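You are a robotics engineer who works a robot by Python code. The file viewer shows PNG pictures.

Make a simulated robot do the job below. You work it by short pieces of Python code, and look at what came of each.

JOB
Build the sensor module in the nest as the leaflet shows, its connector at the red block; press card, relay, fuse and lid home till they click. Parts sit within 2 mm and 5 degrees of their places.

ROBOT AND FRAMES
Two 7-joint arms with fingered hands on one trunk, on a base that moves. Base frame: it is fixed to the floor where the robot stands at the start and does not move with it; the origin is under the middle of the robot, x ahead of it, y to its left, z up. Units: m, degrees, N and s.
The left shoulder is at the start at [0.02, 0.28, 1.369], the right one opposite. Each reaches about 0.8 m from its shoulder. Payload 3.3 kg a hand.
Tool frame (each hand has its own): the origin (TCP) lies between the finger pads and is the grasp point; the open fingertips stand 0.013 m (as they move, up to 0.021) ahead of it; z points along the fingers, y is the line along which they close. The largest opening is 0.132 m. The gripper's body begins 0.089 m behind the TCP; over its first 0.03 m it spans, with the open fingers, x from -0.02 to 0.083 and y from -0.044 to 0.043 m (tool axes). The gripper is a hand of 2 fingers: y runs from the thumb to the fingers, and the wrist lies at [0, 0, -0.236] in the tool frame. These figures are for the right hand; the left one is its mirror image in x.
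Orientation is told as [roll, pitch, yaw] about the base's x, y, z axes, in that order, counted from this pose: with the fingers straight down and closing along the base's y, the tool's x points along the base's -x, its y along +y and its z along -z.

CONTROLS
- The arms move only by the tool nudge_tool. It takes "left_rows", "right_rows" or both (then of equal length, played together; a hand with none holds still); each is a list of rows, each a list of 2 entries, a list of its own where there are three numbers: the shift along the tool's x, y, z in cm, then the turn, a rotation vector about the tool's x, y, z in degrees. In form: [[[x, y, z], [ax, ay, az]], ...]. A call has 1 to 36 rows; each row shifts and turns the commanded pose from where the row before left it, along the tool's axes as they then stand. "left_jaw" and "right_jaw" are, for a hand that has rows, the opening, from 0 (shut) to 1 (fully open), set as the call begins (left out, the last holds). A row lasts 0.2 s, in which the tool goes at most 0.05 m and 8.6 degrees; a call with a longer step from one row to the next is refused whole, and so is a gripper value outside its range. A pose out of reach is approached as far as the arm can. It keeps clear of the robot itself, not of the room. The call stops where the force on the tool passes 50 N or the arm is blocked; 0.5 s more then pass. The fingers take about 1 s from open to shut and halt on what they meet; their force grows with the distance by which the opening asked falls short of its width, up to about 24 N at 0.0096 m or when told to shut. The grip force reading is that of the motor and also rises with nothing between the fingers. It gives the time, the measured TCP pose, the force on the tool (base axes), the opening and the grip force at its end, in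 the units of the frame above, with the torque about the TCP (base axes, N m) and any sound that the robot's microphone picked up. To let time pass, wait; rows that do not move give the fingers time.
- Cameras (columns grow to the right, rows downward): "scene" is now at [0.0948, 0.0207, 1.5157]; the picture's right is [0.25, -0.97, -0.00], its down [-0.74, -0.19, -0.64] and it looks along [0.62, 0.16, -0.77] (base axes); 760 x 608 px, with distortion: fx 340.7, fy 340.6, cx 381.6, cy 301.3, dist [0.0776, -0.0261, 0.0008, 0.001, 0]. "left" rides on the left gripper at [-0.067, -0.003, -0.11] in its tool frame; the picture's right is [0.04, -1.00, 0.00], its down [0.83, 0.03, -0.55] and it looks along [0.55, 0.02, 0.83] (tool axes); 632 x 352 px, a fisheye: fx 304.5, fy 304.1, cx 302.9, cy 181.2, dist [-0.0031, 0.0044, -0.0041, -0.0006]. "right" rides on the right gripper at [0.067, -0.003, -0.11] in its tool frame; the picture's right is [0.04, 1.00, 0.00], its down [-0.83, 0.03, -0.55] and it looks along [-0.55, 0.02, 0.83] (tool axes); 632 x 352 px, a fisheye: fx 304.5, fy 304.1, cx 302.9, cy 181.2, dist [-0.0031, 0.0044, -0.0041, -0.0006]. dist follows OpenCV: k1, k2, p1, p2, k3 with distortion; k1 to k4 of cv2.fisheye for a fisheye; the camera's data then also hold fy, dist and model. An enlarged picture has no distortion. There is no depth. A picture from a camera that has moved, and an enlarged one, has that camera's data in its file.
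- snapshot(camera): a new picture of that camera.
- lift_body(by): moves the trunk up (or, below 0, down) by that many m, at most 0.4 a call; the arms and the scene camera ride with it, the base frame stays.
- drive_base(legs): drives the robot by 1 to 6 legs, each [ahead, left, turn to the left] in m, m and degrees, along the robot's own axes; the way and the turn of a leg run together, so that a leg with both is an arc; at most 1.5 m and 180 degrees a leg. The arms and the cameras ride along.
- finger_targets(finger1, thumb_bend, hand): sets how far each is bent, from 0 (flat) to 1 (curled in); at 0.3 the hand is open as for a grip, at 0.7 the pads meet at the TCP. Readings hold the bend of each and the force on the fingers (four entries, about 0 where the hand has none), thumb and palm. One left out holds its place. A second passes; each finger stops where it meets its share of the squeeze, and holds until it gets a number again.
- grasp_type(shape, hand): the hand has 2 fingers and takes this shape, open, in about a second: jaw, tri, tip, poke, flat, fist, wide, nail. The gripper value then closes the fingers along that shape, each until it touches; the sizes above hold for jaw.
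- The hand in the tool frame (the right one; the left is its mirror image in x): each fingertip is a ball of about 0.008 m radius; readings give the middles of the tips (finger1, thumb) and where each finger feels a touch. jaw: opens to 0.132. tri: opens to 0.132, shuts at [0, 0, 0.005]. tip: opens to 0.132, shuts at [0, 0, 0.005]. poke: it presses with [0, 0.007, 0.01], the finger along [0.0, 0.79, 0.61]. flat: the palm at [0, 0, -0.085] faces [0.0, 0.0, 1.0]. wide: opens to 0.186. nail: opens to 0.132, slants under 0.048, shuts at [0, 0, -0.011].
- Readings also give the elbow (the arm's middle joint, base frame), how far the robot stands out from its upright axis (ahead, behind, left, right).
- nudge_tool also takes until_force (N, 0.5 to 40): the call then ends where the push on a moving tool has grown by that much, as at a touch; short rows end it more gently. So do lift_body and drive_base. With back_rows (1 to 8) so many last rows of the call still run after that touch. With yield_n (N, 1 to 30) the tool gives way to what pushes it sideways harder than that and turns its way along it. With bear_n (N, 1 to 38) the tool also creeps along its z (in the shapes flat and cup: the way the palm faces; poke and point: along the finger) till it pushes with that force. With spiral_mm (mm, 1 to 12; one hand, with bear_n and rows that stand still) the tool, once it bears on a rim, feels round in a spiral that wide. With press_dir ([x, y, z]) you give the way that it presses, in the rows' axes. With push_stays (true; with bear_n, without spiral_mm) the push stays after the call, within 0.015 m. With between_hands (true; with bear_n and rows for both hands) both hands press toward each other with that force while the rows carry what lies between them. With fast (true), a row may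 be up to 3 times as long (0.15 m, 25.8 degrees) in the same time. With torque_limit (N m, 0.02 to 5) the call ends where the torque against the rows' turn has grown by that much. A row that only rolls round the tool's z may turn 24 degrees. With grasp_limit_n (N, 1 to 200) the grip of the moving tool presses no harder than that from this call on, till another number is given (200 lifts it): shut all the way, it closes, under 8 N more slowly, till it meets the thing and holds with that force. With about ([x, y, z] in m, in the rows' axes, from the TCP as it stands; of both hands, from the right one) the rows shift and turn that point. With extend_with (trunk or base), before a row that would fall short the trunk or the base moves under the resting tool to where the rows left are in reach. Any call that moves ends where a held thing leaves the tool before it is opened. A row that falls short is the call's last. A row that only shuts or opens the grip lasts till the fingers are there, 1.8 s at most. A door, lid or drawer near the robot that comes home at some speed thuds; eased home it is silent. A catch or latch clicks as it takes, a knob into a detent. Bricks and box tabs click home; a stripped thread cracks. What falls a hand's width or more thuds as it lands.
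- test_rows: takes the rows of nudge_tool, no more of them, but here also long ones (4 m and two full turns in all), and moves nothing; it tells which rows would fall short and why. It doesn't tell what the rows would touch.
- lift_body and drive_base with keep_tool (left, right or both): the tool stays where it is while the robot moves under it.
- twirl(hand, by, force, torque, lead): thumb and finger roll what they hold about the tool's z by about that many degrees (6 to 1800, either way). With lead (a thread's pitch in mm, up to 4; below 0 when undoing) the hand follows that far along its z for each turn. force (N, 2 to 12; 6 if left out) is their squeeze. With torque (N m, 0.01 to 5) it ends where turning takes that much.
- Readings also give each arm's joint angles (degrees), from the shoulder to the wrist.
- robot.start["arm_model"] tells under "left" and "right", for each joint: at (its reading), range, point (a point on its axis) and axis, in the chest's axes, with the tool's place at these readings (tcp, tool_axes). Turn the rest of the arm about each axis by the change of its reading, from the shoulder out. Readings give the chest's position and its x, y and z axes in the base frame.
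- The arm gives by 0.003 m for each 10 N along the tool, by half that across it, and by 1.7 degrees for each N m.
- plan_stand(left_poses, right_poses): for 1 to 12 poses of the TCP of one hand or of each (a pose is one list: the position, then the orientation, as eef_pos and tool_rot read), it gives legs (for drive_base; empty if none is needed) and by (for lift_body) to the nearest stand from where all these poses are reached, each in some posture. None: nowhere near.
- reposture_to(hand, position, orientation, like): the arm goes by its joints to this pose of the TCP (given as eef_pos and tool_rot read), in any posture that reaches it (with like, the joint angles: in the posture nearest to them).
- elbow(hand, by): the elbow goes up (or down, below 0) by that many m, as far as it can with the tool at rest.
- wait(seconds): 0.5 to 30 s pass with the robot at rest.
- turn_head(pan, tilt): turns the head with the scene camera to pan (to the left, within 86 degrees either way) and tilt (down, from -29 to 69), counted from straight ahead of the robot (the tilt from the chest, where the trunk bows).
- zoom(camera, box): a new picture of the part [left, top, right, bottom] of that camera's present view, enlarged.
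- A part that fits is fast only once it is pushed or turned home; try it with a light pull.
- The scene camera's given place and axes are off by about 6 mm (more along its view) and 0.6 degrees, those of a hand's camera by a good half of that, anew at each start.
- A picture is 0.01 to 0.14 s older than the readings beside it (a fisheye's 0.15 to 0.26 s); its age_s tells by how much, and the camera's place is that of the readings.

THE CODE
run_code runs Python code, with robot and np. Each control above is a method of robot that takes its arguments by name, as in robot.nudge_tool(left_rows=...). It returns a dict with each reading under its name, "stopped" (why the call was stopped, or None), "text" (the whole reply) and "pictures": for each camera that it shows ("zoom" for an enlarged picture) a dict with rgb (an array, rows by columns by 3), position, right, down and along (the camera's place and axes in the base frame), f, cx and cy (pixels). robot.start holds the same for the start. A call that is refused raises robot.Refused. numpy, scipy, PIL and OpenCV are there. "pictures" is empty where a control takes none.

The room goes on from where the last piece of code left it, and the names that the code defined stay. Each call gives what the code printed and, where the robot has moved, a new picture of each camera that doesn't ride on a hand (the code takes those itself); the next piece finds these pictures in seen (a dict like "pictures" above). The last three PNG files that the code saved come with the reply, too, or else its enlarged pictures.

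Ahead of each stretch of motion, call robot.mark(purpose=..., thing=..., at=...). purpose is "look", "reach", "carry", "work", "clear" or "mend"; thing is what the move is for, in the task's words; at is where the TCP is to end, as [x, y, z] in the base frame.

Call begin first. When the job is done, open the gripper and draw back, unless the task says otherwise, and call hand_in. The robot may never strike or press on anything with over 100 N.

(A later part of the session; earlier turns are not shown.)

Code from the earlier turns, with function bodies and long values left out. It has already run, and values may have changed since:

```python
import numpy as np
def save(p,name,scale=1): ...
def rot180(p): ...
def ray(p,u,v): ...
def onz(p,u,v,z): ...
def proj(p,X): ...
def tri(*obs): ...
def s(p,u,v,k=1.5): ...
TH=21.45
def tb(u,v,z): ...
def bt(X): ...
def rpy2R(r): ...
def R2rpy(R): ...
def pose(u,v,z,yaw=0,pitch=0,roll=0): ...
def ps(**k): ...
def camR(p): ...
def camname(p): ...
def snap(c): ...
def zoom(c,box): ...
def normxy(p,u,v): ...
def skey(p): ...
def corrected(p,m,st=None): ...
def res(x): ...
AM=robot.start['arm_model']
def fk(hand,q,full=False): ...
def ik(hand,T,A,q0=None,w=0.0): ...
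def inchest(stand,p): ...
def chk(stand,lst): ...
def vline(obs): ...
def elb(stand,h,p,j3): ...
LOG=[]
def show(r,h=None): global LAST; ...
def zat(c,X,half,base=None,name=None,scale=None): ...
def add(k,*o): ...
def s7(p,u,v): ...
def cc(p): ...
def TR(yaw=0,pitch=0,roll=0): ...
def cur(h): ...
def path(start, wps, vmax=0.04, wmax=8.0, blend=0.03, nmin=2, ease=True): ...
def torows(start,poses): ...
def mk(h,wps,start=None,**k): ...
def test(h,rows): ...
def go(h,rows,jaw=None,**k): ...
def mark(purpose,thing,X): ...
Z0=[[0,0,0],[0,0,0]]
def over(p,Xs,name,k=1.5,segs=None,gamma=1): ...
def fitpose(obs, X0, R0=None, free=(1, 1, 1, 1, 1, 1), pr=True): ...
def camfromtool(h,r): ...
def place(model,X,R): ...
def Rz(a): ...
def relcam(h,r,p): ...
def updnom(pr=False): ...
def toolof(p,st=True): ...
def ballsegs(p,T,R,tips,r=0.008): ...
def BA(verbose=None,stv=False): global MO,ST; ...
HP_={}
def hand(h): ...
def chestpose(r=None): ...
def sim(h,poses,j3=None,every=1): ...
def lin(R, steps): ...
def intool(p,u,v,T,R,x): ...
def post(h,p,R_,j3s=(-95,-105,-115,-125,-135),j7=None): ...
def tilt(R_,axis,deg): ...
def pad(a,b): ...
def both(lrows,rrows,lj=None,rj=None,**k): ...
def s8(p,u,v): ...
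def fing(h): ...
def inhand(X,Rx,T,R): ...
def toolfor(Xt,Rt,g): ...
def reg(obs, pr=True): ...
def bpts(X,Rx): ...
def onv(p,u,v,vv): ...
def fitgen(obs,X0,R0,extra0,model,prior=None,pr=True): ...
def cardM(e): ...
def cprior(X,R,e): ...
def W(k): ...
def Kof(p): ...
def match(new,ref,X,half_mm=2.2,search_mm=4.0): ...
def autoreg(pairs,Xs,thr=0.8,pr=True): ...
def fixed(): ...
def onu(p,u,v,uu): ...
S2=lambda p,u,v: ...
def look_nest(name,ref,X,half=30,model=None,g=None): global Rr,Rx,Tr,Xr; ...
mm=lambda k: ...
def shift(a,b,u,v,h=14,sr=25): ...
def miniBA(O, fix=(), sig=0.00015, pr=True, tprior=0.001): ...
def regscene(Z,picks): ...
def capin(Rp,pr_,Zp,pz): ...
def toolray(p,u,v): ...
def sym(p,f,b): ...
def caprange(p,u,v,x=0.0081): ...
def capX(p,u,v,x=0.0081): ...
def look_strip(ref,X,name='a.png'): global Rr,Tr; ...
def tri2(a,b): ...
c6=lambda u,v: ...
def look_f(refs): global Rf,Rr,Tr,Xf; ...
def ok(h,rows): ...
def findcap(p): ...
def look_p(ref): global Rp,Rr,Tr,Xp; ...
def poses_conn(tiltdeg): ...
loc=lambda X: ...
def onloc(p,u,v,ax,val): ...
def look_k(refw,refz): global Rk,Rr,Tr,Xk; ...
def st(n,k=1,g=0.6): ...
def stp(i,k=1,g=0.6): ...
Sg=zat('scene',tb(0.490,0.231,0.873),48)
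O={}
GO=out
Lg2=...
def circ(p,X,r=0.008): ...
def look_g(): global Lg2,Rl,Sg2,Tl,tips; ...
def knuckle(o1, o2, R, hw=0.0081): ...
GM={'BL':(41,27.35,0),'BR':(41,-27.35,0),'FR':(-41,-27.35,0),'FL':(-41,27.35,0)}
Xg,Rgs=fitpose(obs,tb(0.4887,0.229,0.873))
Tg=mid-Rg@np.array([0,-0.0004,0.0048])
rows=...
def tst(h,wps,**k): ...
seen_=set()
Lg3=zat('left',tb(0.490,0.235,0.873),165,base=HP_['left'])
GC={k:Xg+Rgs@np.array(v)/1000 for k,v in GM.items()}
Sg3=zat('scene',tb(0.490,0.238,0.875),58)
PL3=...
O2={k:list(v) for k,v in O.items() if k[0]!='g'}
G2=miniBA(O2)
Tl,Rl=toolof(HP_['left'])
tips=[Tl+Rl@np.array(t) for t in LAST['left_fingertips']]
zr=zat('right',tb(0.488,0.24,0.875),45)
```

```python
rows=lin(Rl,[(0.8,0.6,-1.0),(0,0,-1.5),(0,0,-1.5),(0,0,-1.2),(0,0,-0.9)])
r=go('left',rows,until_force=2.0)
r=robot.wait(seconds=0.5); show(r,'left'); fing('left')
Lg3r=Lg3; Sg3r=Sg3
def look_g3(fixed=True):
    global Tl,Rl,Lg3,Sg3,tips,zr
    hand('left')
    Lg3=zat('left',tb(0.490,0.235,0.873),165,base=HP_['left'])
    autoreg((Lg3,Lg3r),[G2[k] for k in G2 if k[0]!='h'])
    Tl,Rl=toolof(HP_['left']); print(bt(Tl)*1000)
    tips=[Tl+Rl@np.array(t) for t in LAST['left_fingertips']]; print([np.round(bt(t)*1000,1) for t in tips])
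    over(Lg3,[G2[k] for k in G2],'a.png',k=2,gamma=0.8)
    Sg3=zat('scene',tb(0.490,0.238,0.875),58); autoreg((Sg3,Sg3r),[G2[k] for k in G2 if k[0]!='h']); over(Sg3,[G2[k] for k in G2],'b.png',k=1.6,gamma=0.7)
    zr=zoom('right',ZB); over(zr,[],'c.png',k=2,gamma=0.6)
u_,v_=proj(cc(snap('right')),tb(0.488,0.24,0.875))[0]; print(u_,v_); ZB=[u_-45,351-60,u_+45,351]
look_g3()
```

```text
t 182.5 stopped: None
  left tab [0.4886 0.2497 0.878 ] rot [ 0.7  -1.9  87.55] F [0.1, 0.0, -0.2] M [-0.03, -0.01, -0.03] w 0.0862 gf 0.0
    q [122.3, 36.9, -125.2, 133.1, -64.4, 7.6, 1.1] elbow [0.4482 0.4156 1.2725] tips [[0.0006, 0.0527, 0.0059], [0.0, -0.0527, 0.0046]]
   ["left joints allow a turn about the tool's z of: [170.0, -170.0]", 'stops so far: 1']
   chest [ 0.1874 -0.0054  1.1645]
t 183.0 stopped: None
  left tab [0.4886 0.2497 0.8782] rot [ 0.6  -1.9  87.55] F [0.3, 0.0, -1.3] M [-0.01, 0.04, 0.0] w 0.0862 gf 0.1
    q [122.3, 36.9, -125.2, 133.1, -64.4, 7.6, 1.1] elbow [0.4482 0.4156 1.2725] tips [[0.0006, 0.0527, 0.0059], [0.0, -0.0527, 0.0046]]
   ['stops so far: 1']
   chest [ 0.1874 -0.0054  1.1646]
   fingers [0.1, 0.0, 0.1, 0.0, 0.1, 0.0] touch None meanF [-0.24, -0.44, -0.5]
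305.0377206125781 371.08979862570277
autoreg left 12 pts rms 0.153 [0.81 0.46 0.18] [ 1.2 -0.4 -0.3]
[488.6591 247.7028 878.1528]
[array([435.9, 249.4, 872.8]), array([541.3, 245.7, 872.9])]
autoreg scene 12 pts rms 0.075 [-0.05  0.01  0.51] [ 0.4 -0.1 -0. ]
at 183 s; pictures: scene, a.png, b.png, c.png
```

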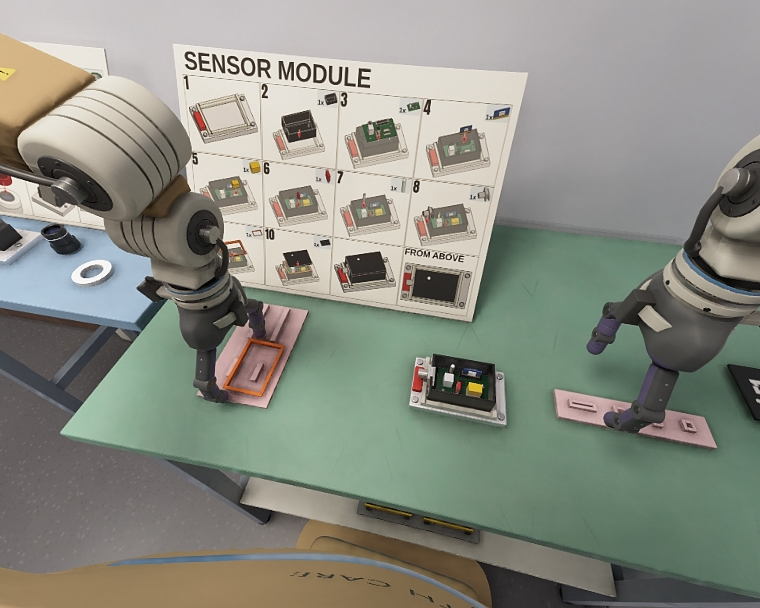

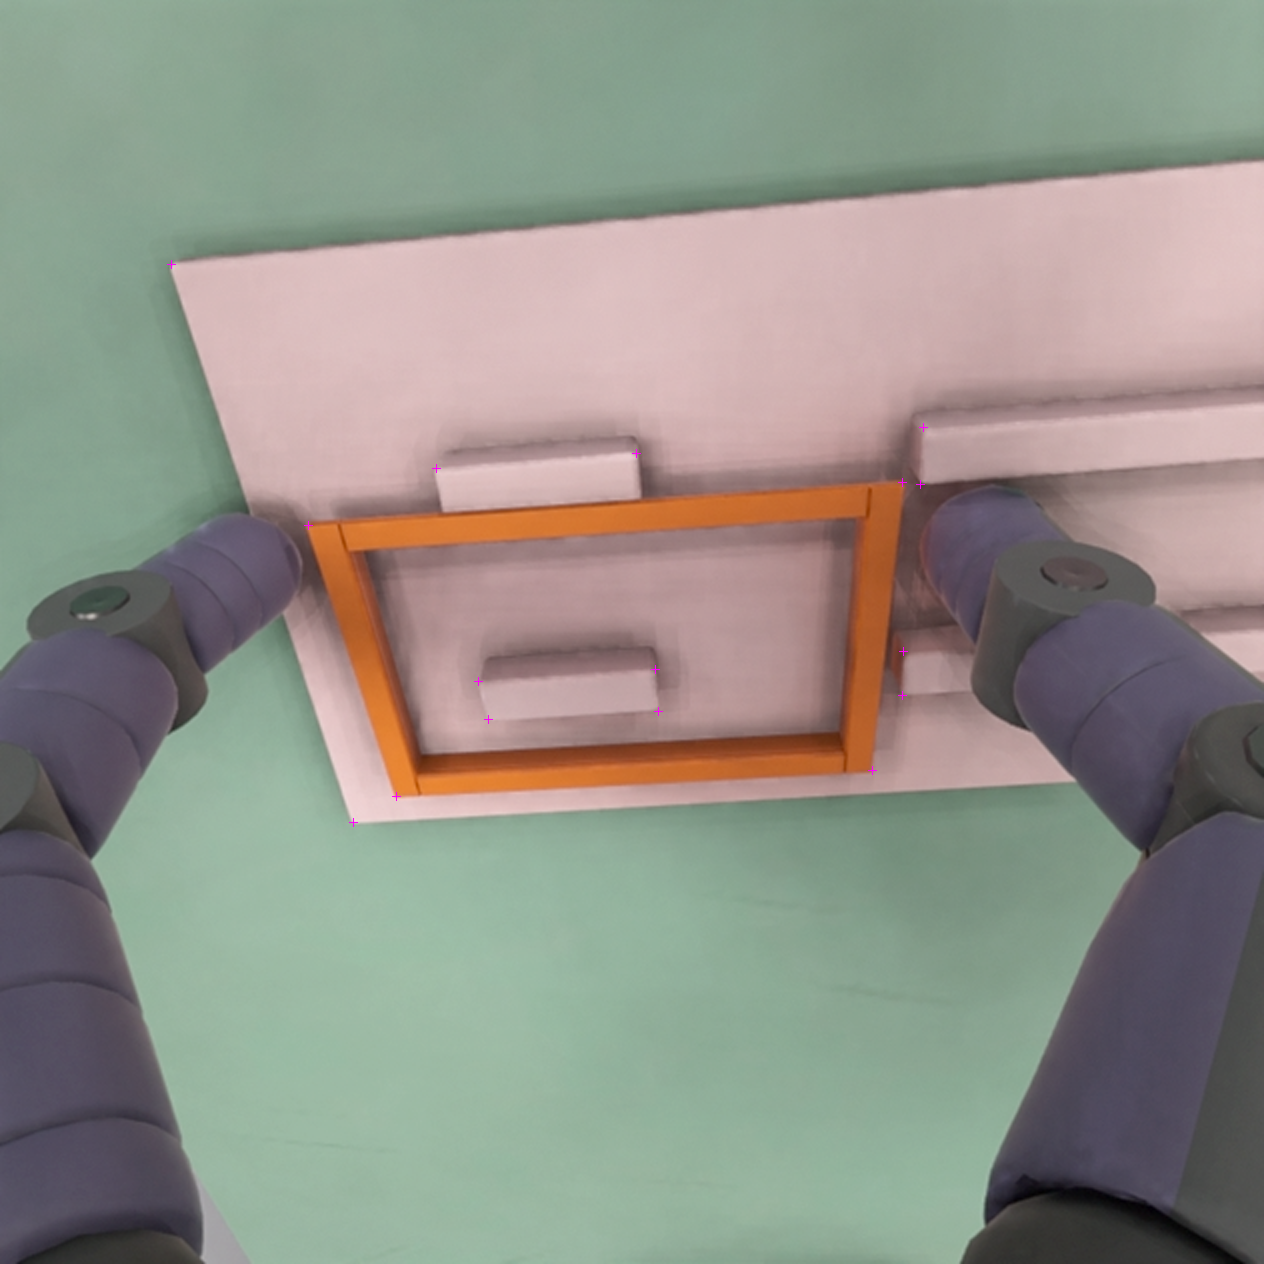

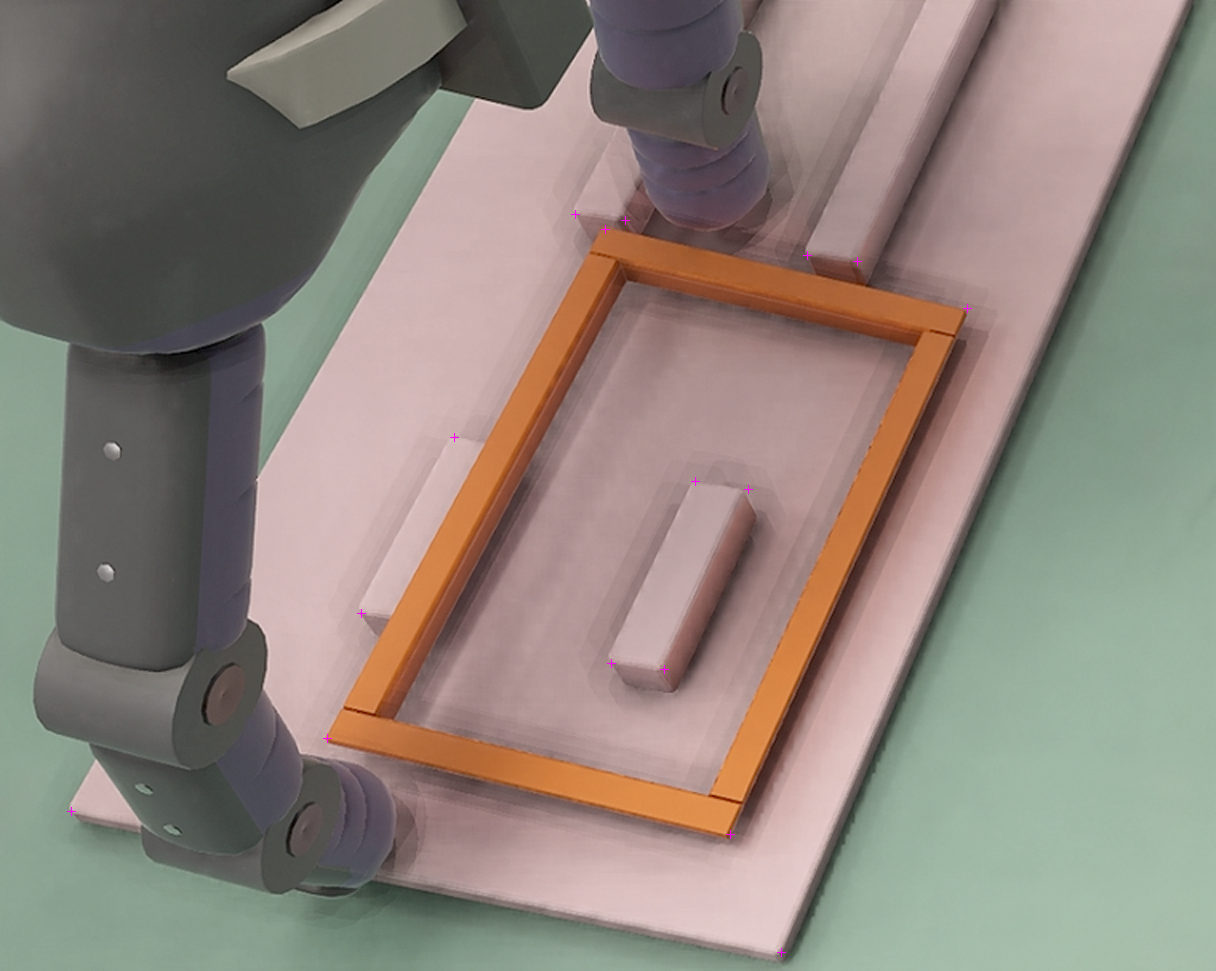

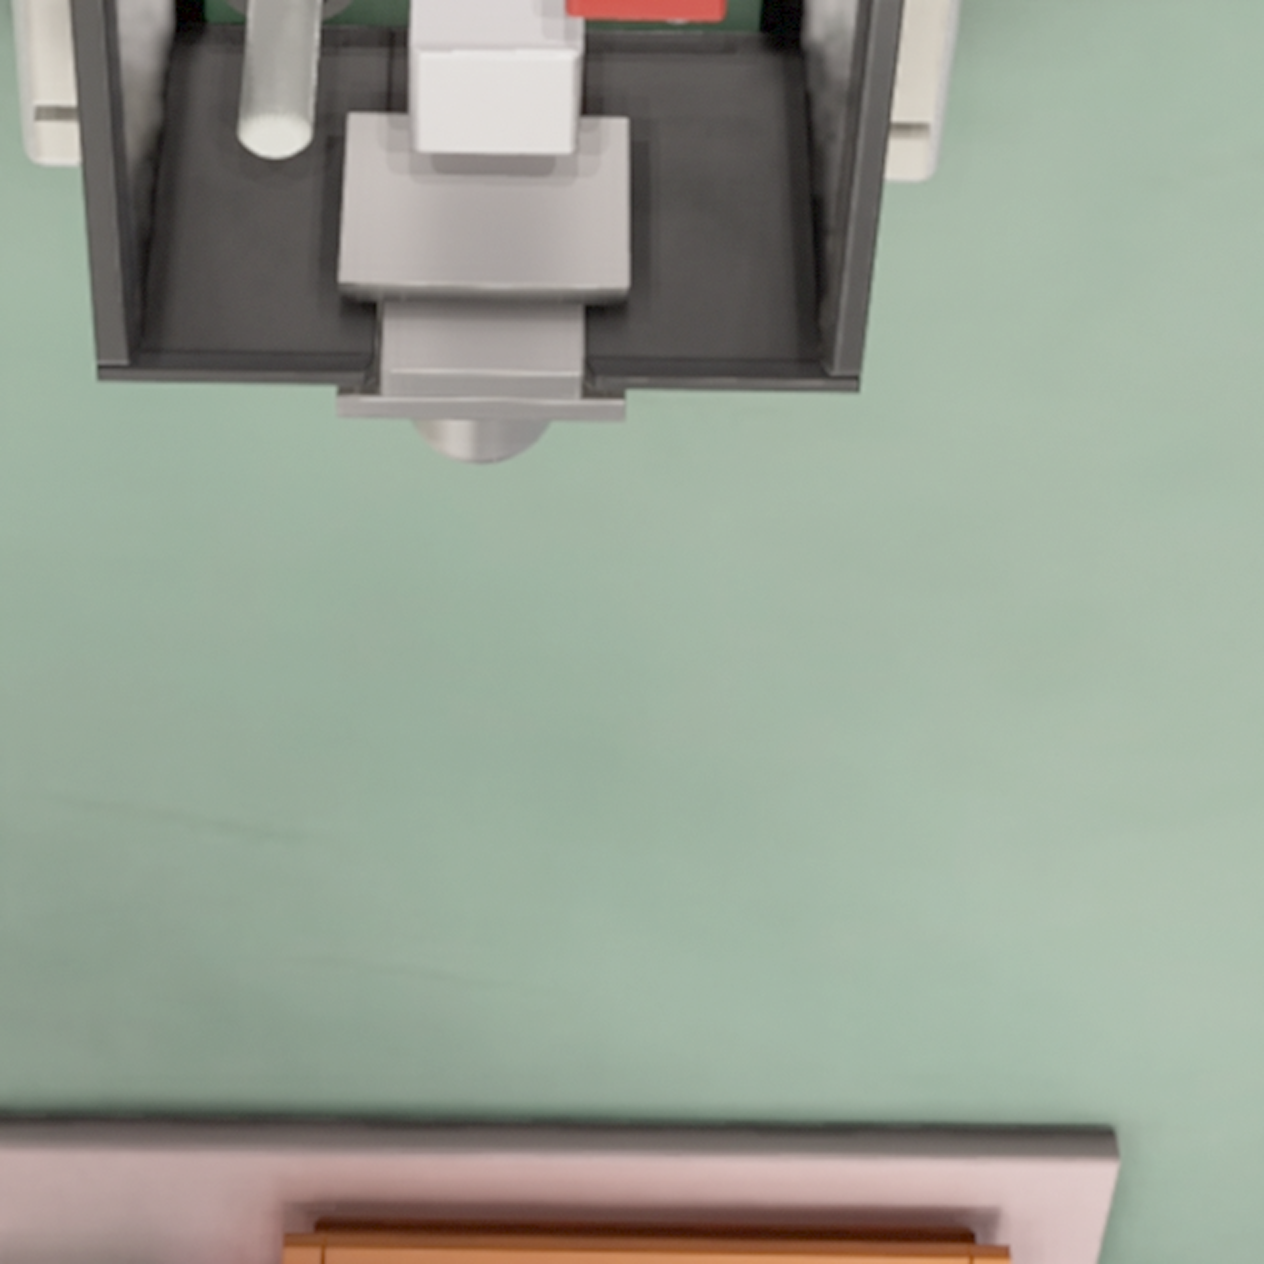

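```python
r=go('left',lin(Rl,[(0,0,-0.5),(0,0,-0.5),(0,0,-0.4)])+[Z0]*2,until_force=2.0); fing('left')
look_g3()
zr=zoom('right',[305-45,351-20,305+45,351]); over(zr,[],'c.png',k=2,gamma=0.6)
```

```text
t 184.2 stopped: None
  left tab [0.4887 0.2481 0.8779] rot [ 0.6  -1.9  87.55] F [-0.4, 0.4, 0.1] M [0.0, -0.01, 0.03] w 0.0862 gf 0.0
    q [122.1, 36.7, -125.1, 133.1, -64.4, 7.5, 1.3] elbow [0.45   0.413  1.2741] tips [[0.0006, 0.0527, 0.0059], [0.0, -0.0527, 0.0046]]
   ["left joints allow a turn about the tool's z of: [170.0, -170.0]", 'stops so far: 1']
   chest [ 0.1874 -0.0054  1.1646]
   fingers [0.0, 0.1, 0.0, 0.1, 0.1, 0.0] touch None meanF [-0.05, -0.04, -0.61]
autoreg left 12 pts rms 0.116 [ 0.57  0.46 -0.52] [ 0.6 -0.2  0.3]
[488.2911 246.8416 877.5565]
[array([435.6, 248.6, 872.1]), array([540.9, 244.8, 872.5])]
autoreg scene 12 pts rms 0.103 [-0.01  0.11  0.45] [ 0.4 -0.1 -0.2]
at 184 s; pictures: scene, a.png, b.png, c.png
```

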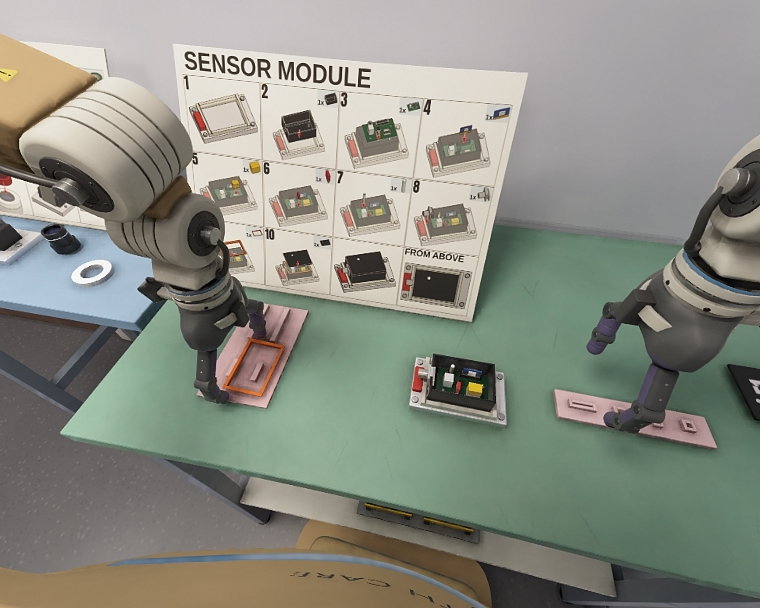

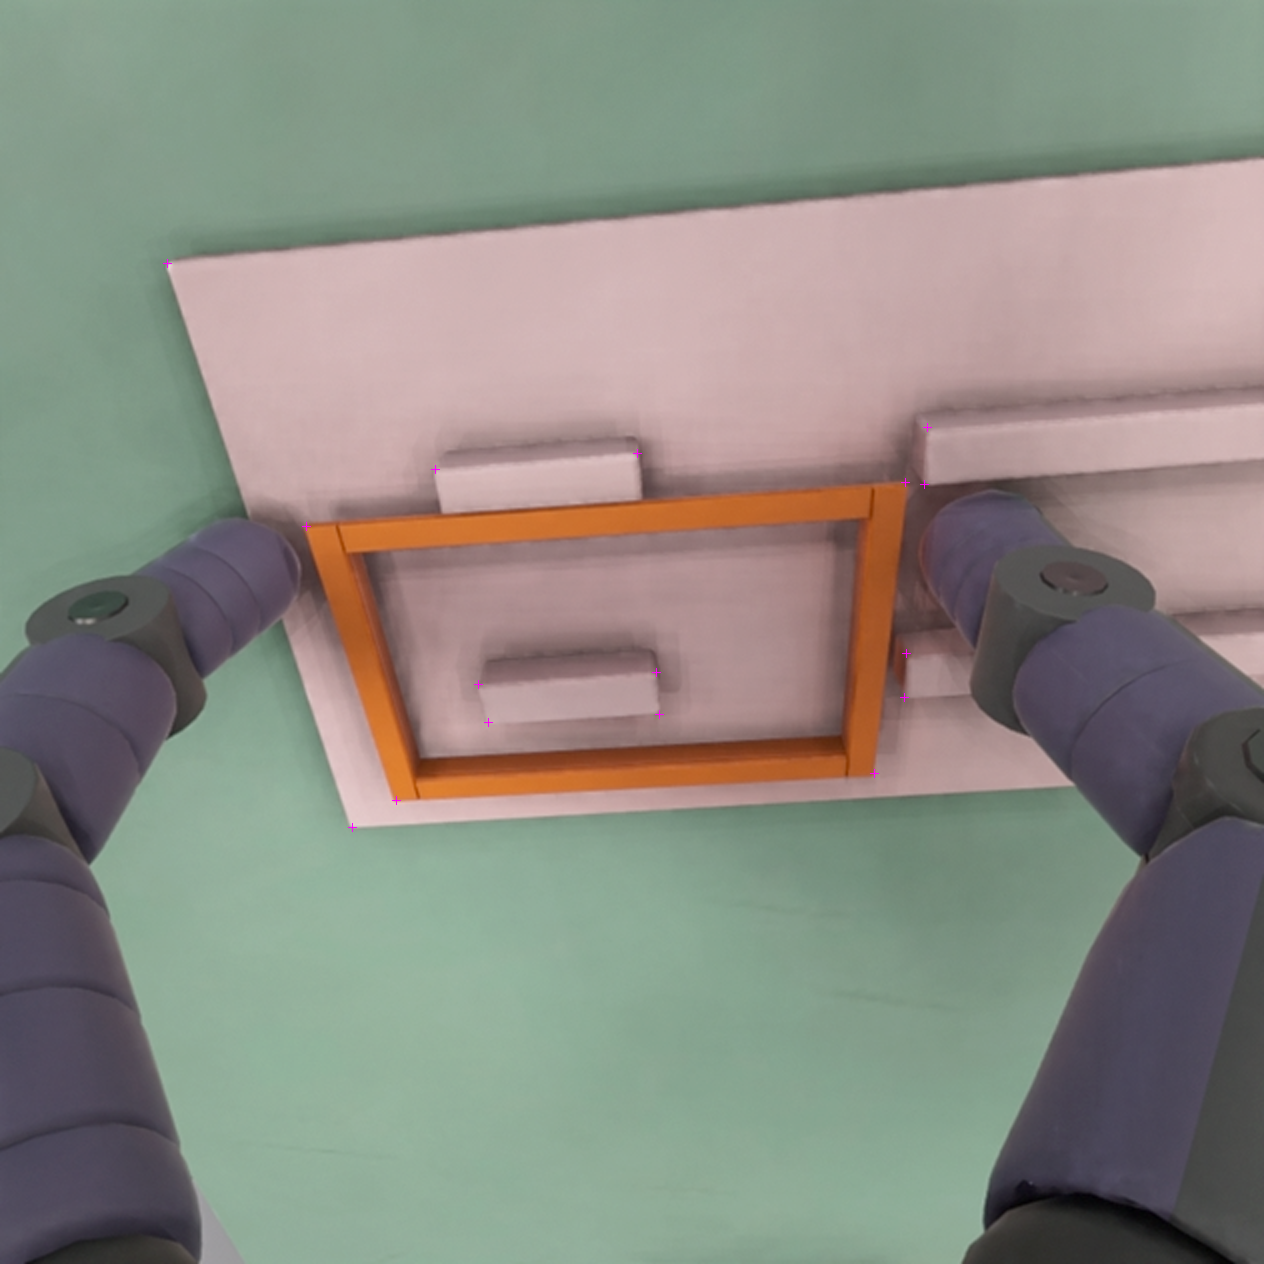

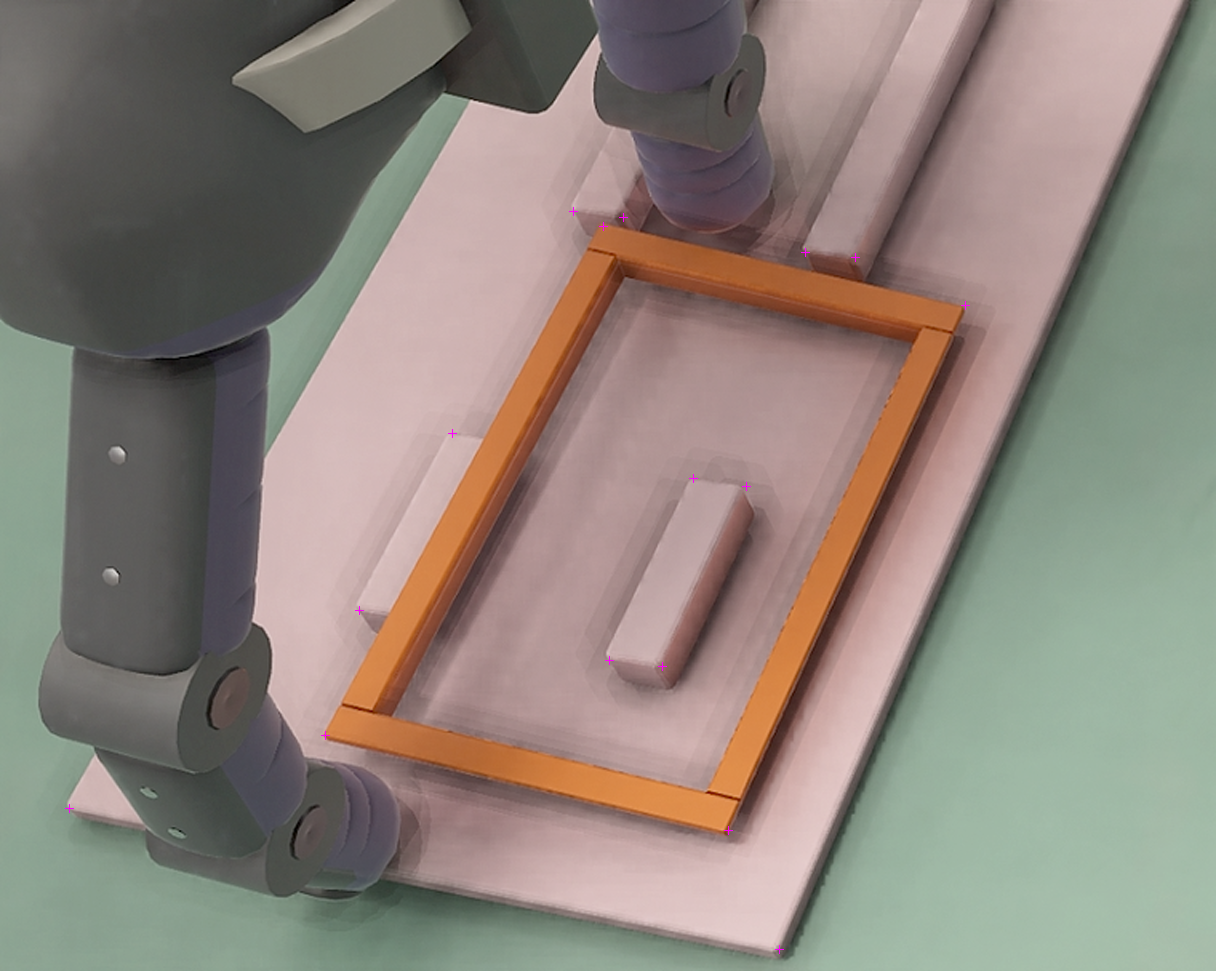

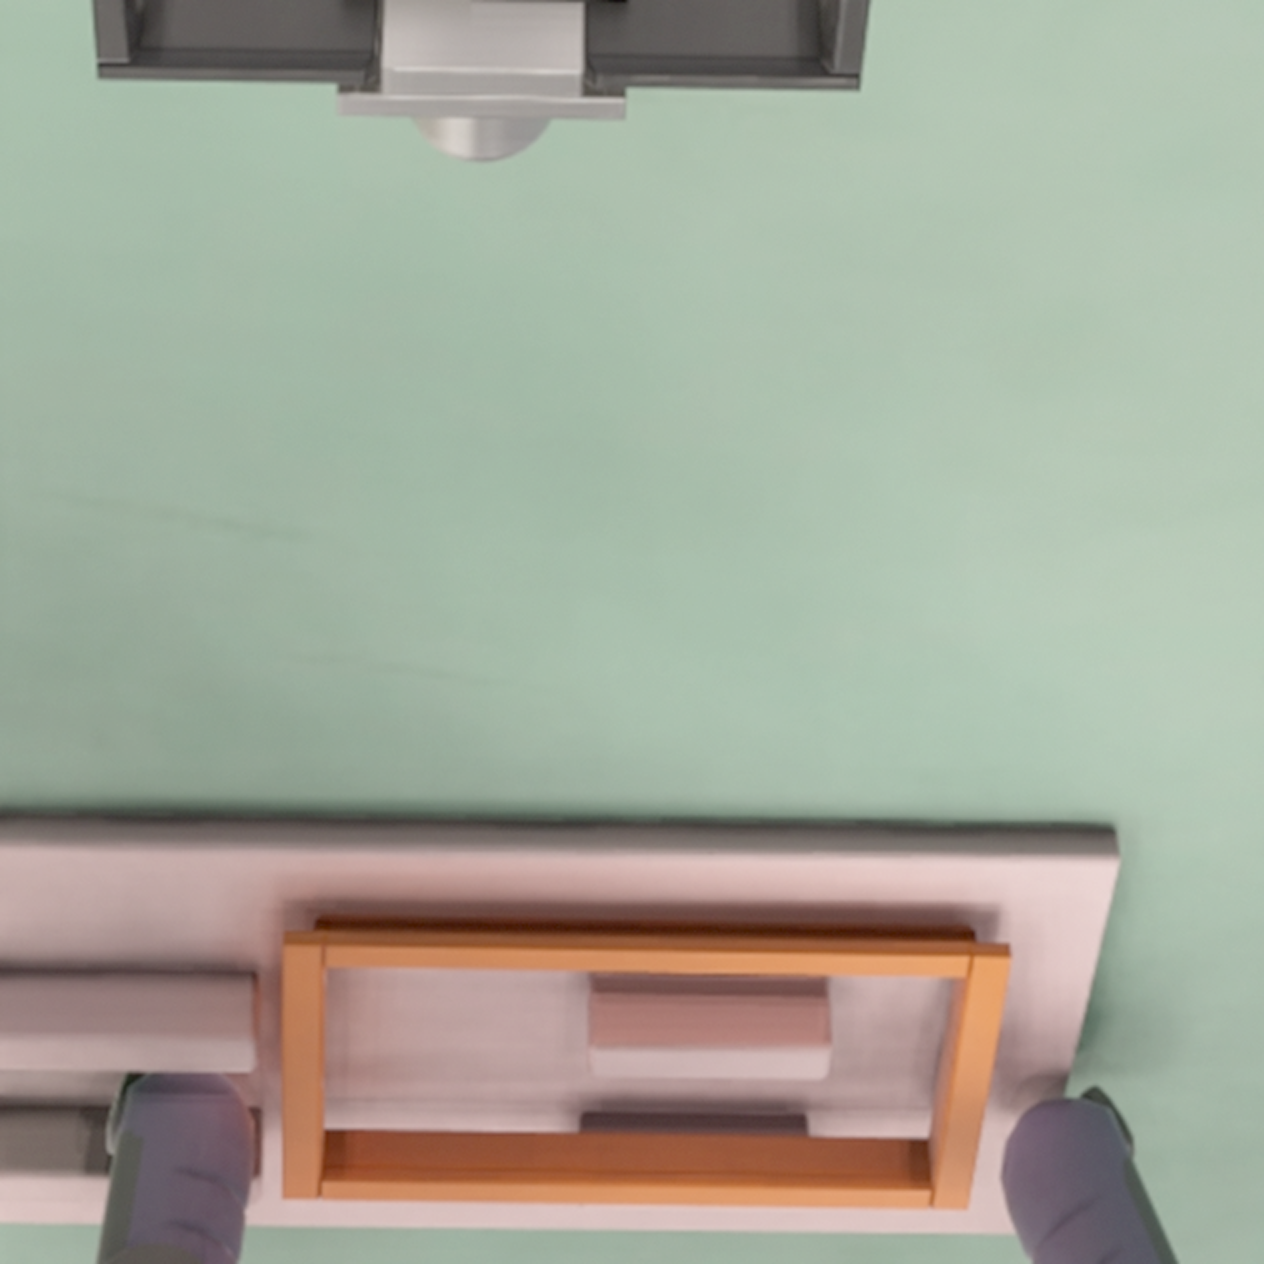

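```python
r=go('left',[Z0]*4,jaw=0.0,grasp_limit_n=4); fing('left')
look_g3()
zr=zoom('right',[305-45,351-20,305+45,351]); over(zr,[],'c.png',k=2,gamma=0.6)
```

```text
t 185.6 stopped: None
  left tab [0.4888 0.2481 0.878 ] rot [ 0.6  -1.9  87.55] F [0.6, -0.4, 0.0] M [0.01, 0.0, -0.04] w 0.078 gf 3.7
    q [122.1, 36.7, -125.1, 133.1, -64.4, 7.5, 1.3] elbow [0.45   0.413  1.2741] tips [[-0.0002, 0.0468, 0.0056], [-0.0006, -0.0482, 0.0044]]
   ["left joints allow a turn about the tool's z of: [170.0, -170.0]", 'stops so far: 1']
   chest [ 0.1874 -0.0054  1.1646]
   fingers [3.5, 0.0, 0.0, 0.1, 3.6, 0.0] touch [[-0.0001, 0.0404, 0.0053], [0.0001, -0.0419, 0.005]] meanF [0.04, 0.03, -0.03]
autoreg left 11 pts rms 0.133 [ 0.57  0.37 -0.53] [ 0.9 -0.1  0.1]
[488.4373 246.8537 877.6236]
[array([441.6, 249.1, 872.5]), array([536.6, 245.6, 872.8])]
autoreg scene 11 pts rms 0.11 [-0.18  0.14  0.49] [ 0.4 -0.1 -0. ]
at 186 s; pictures: scene, a.png, b.png, c.png
```

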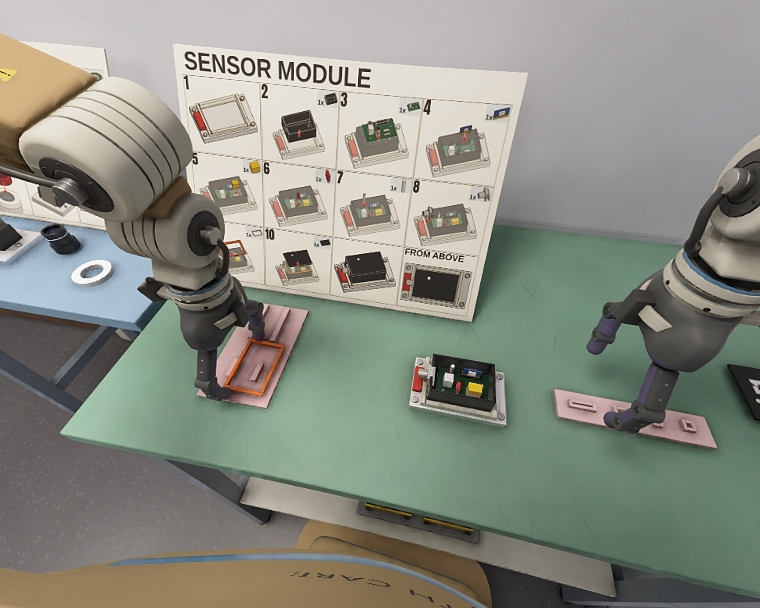

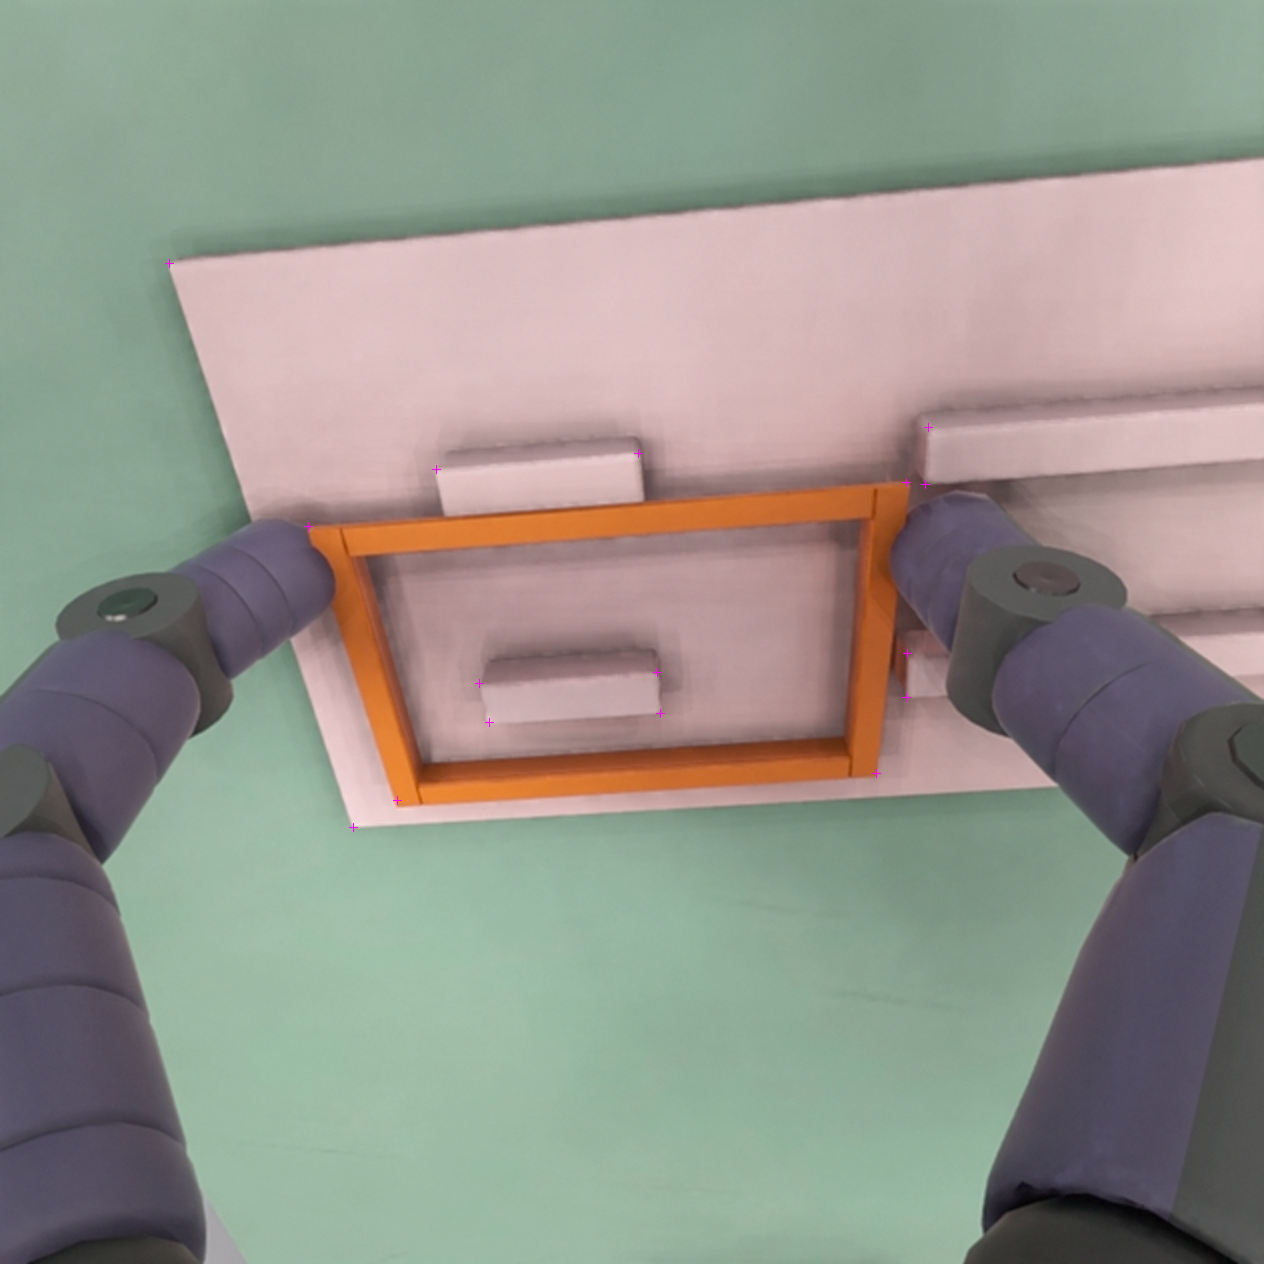

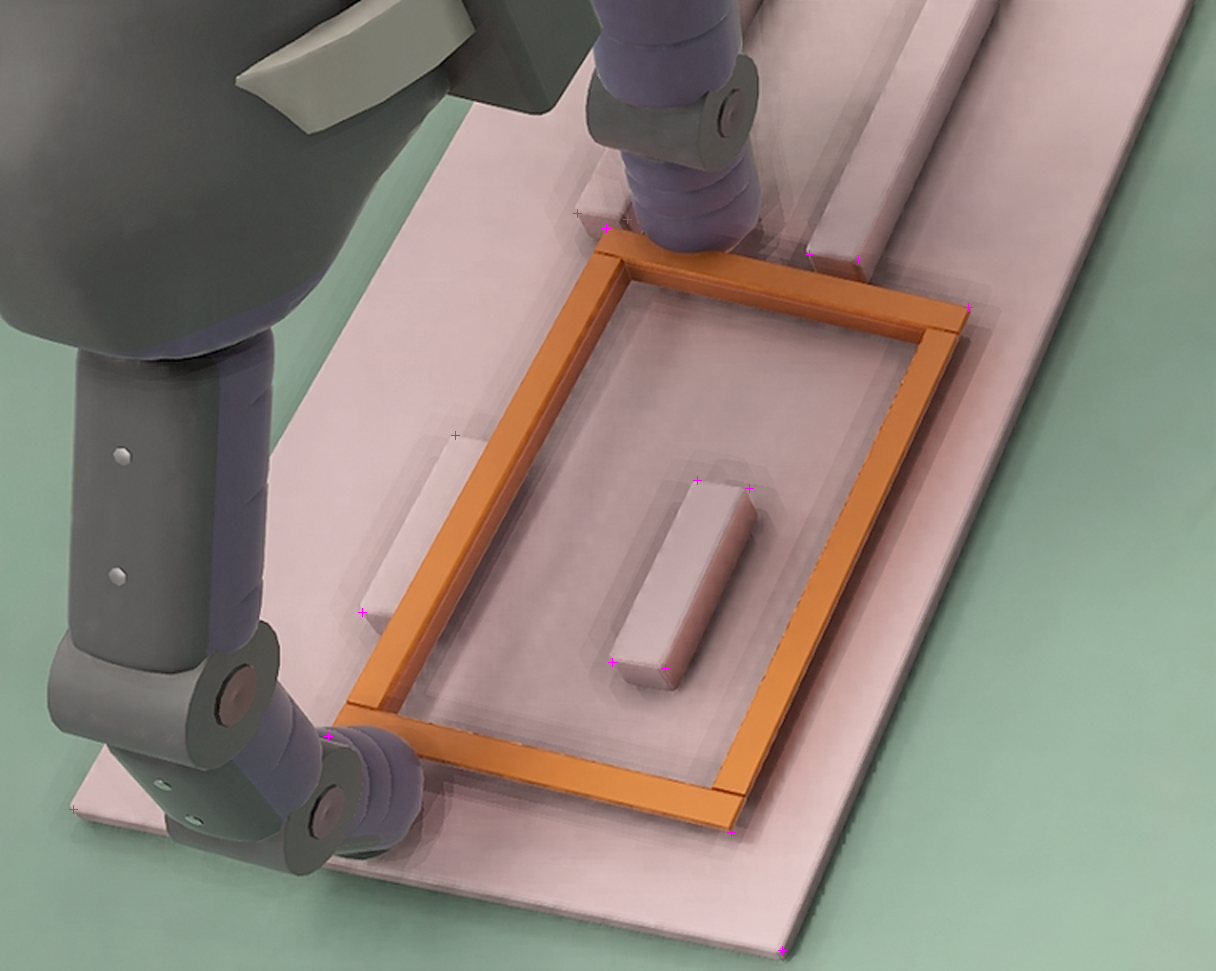

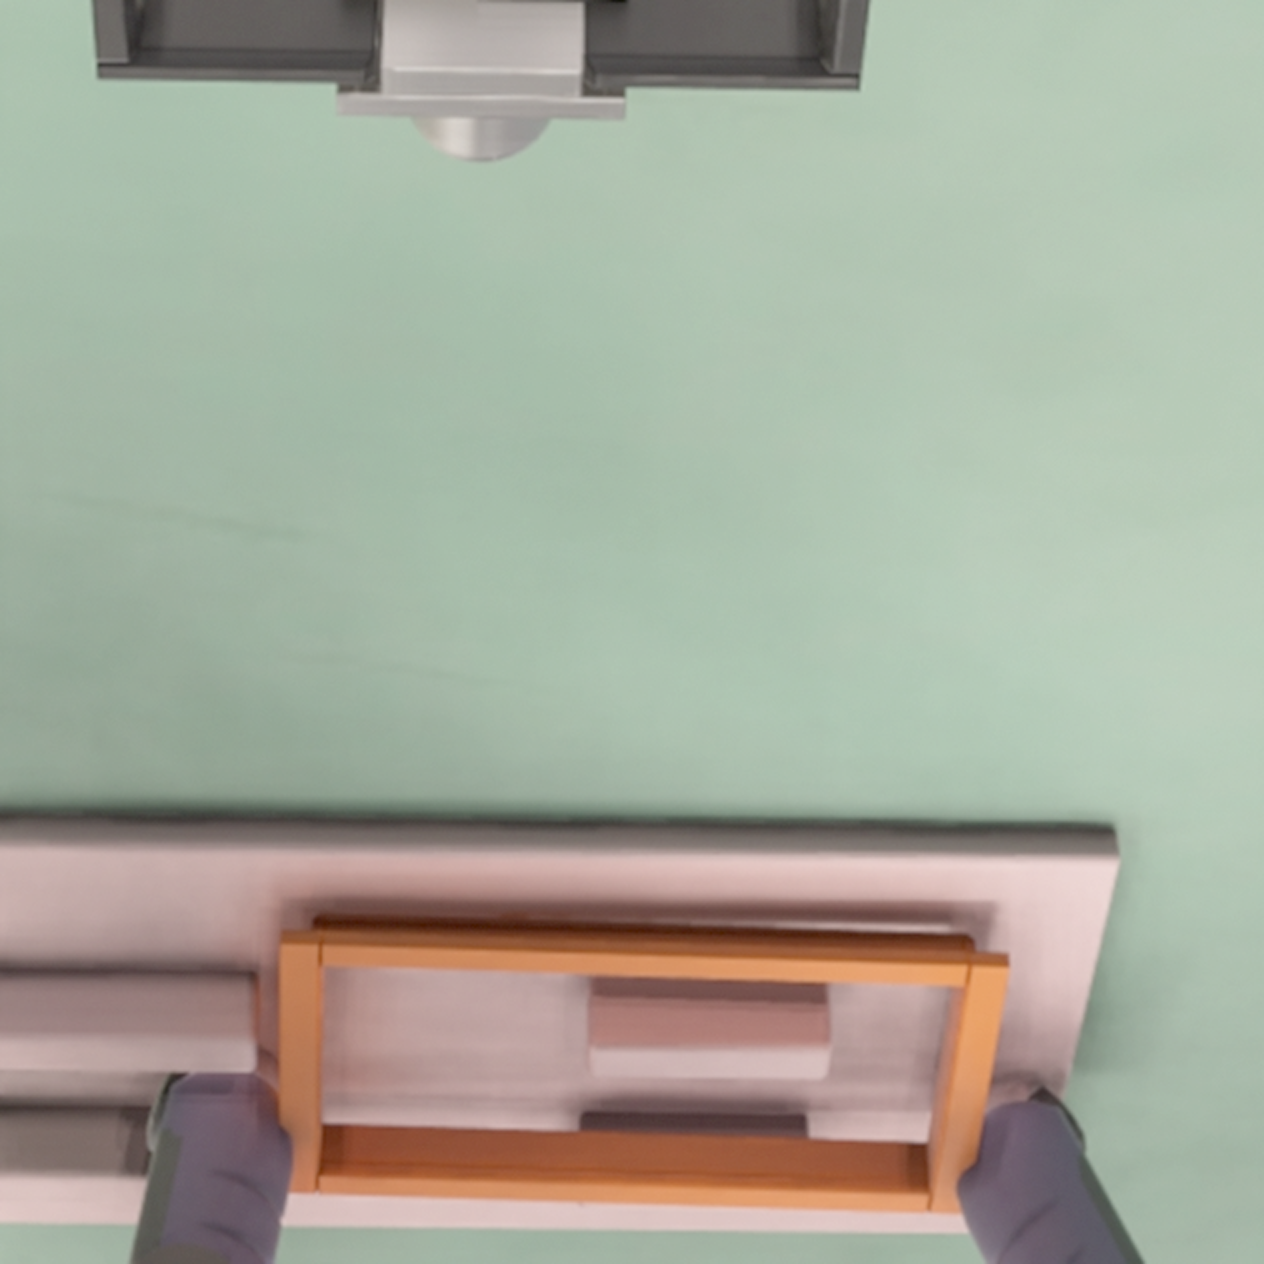

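```python
mark('carry','gasket',tb(0.495,-0.058,0.93))
r=go('left',lin(Rl,[(0,0,1.5),(0,0,3),(0,0,5),(0,0,6),(0,0,4)])+[Z0]*2); fing('left')
look_g3()
zr=zoom('right',[305-45,351-20,305+45,351]); over(zr,[],'c.png',k=1.2,gamma=0.6)
```

```text
t 187.1 stopped: None
  left tab [0.489  0.2478 0.8971] rot [ 0.6  -1.9  87.55] F [0.2, 0.0, 0.1] M [0.02, 0.03, -0.04] w 0.0782 gf 4.2
    q [125.3, 37.5, -123.5, 133.7, -65.7, 11.4, 1.4] elbow [0.4421 0.4186 1.2856] tips [[-0.0002, 0.0468, 0.0056], [-0.0006, -0.0482, 0.0044]]
   ["left joints allow a turn about the tool's z of: [170.0, -170.0]", 'stops so far: 1']
   chest [ 0.1874 -0.0054  1.1645]
   fingers [3.5, 0.1, 0.0, 0.0, 3.4, 0.0] touch [[0.0003, 0.0402, 0.0042], [0.0002, -0.0428, 0.0058]] meanF [-0.08, 0.0, 0.07]
autoreg left 6 pts rms 0.154 [ 1.32  1.24 -0.58] [ 0.1 -0.3 -0.1]
[488.8297 247.7058 897.2445]
[array([442. , 249.9, 892.2]), array([537. , 246.6, 892.3])]
autoreg scene 5 pts rms 0.081 [0.04 0.06 0.44] [ 0.4 -0.2  0.2]
at 187 s; pictures: scene, a.png, b.png, c.png
```

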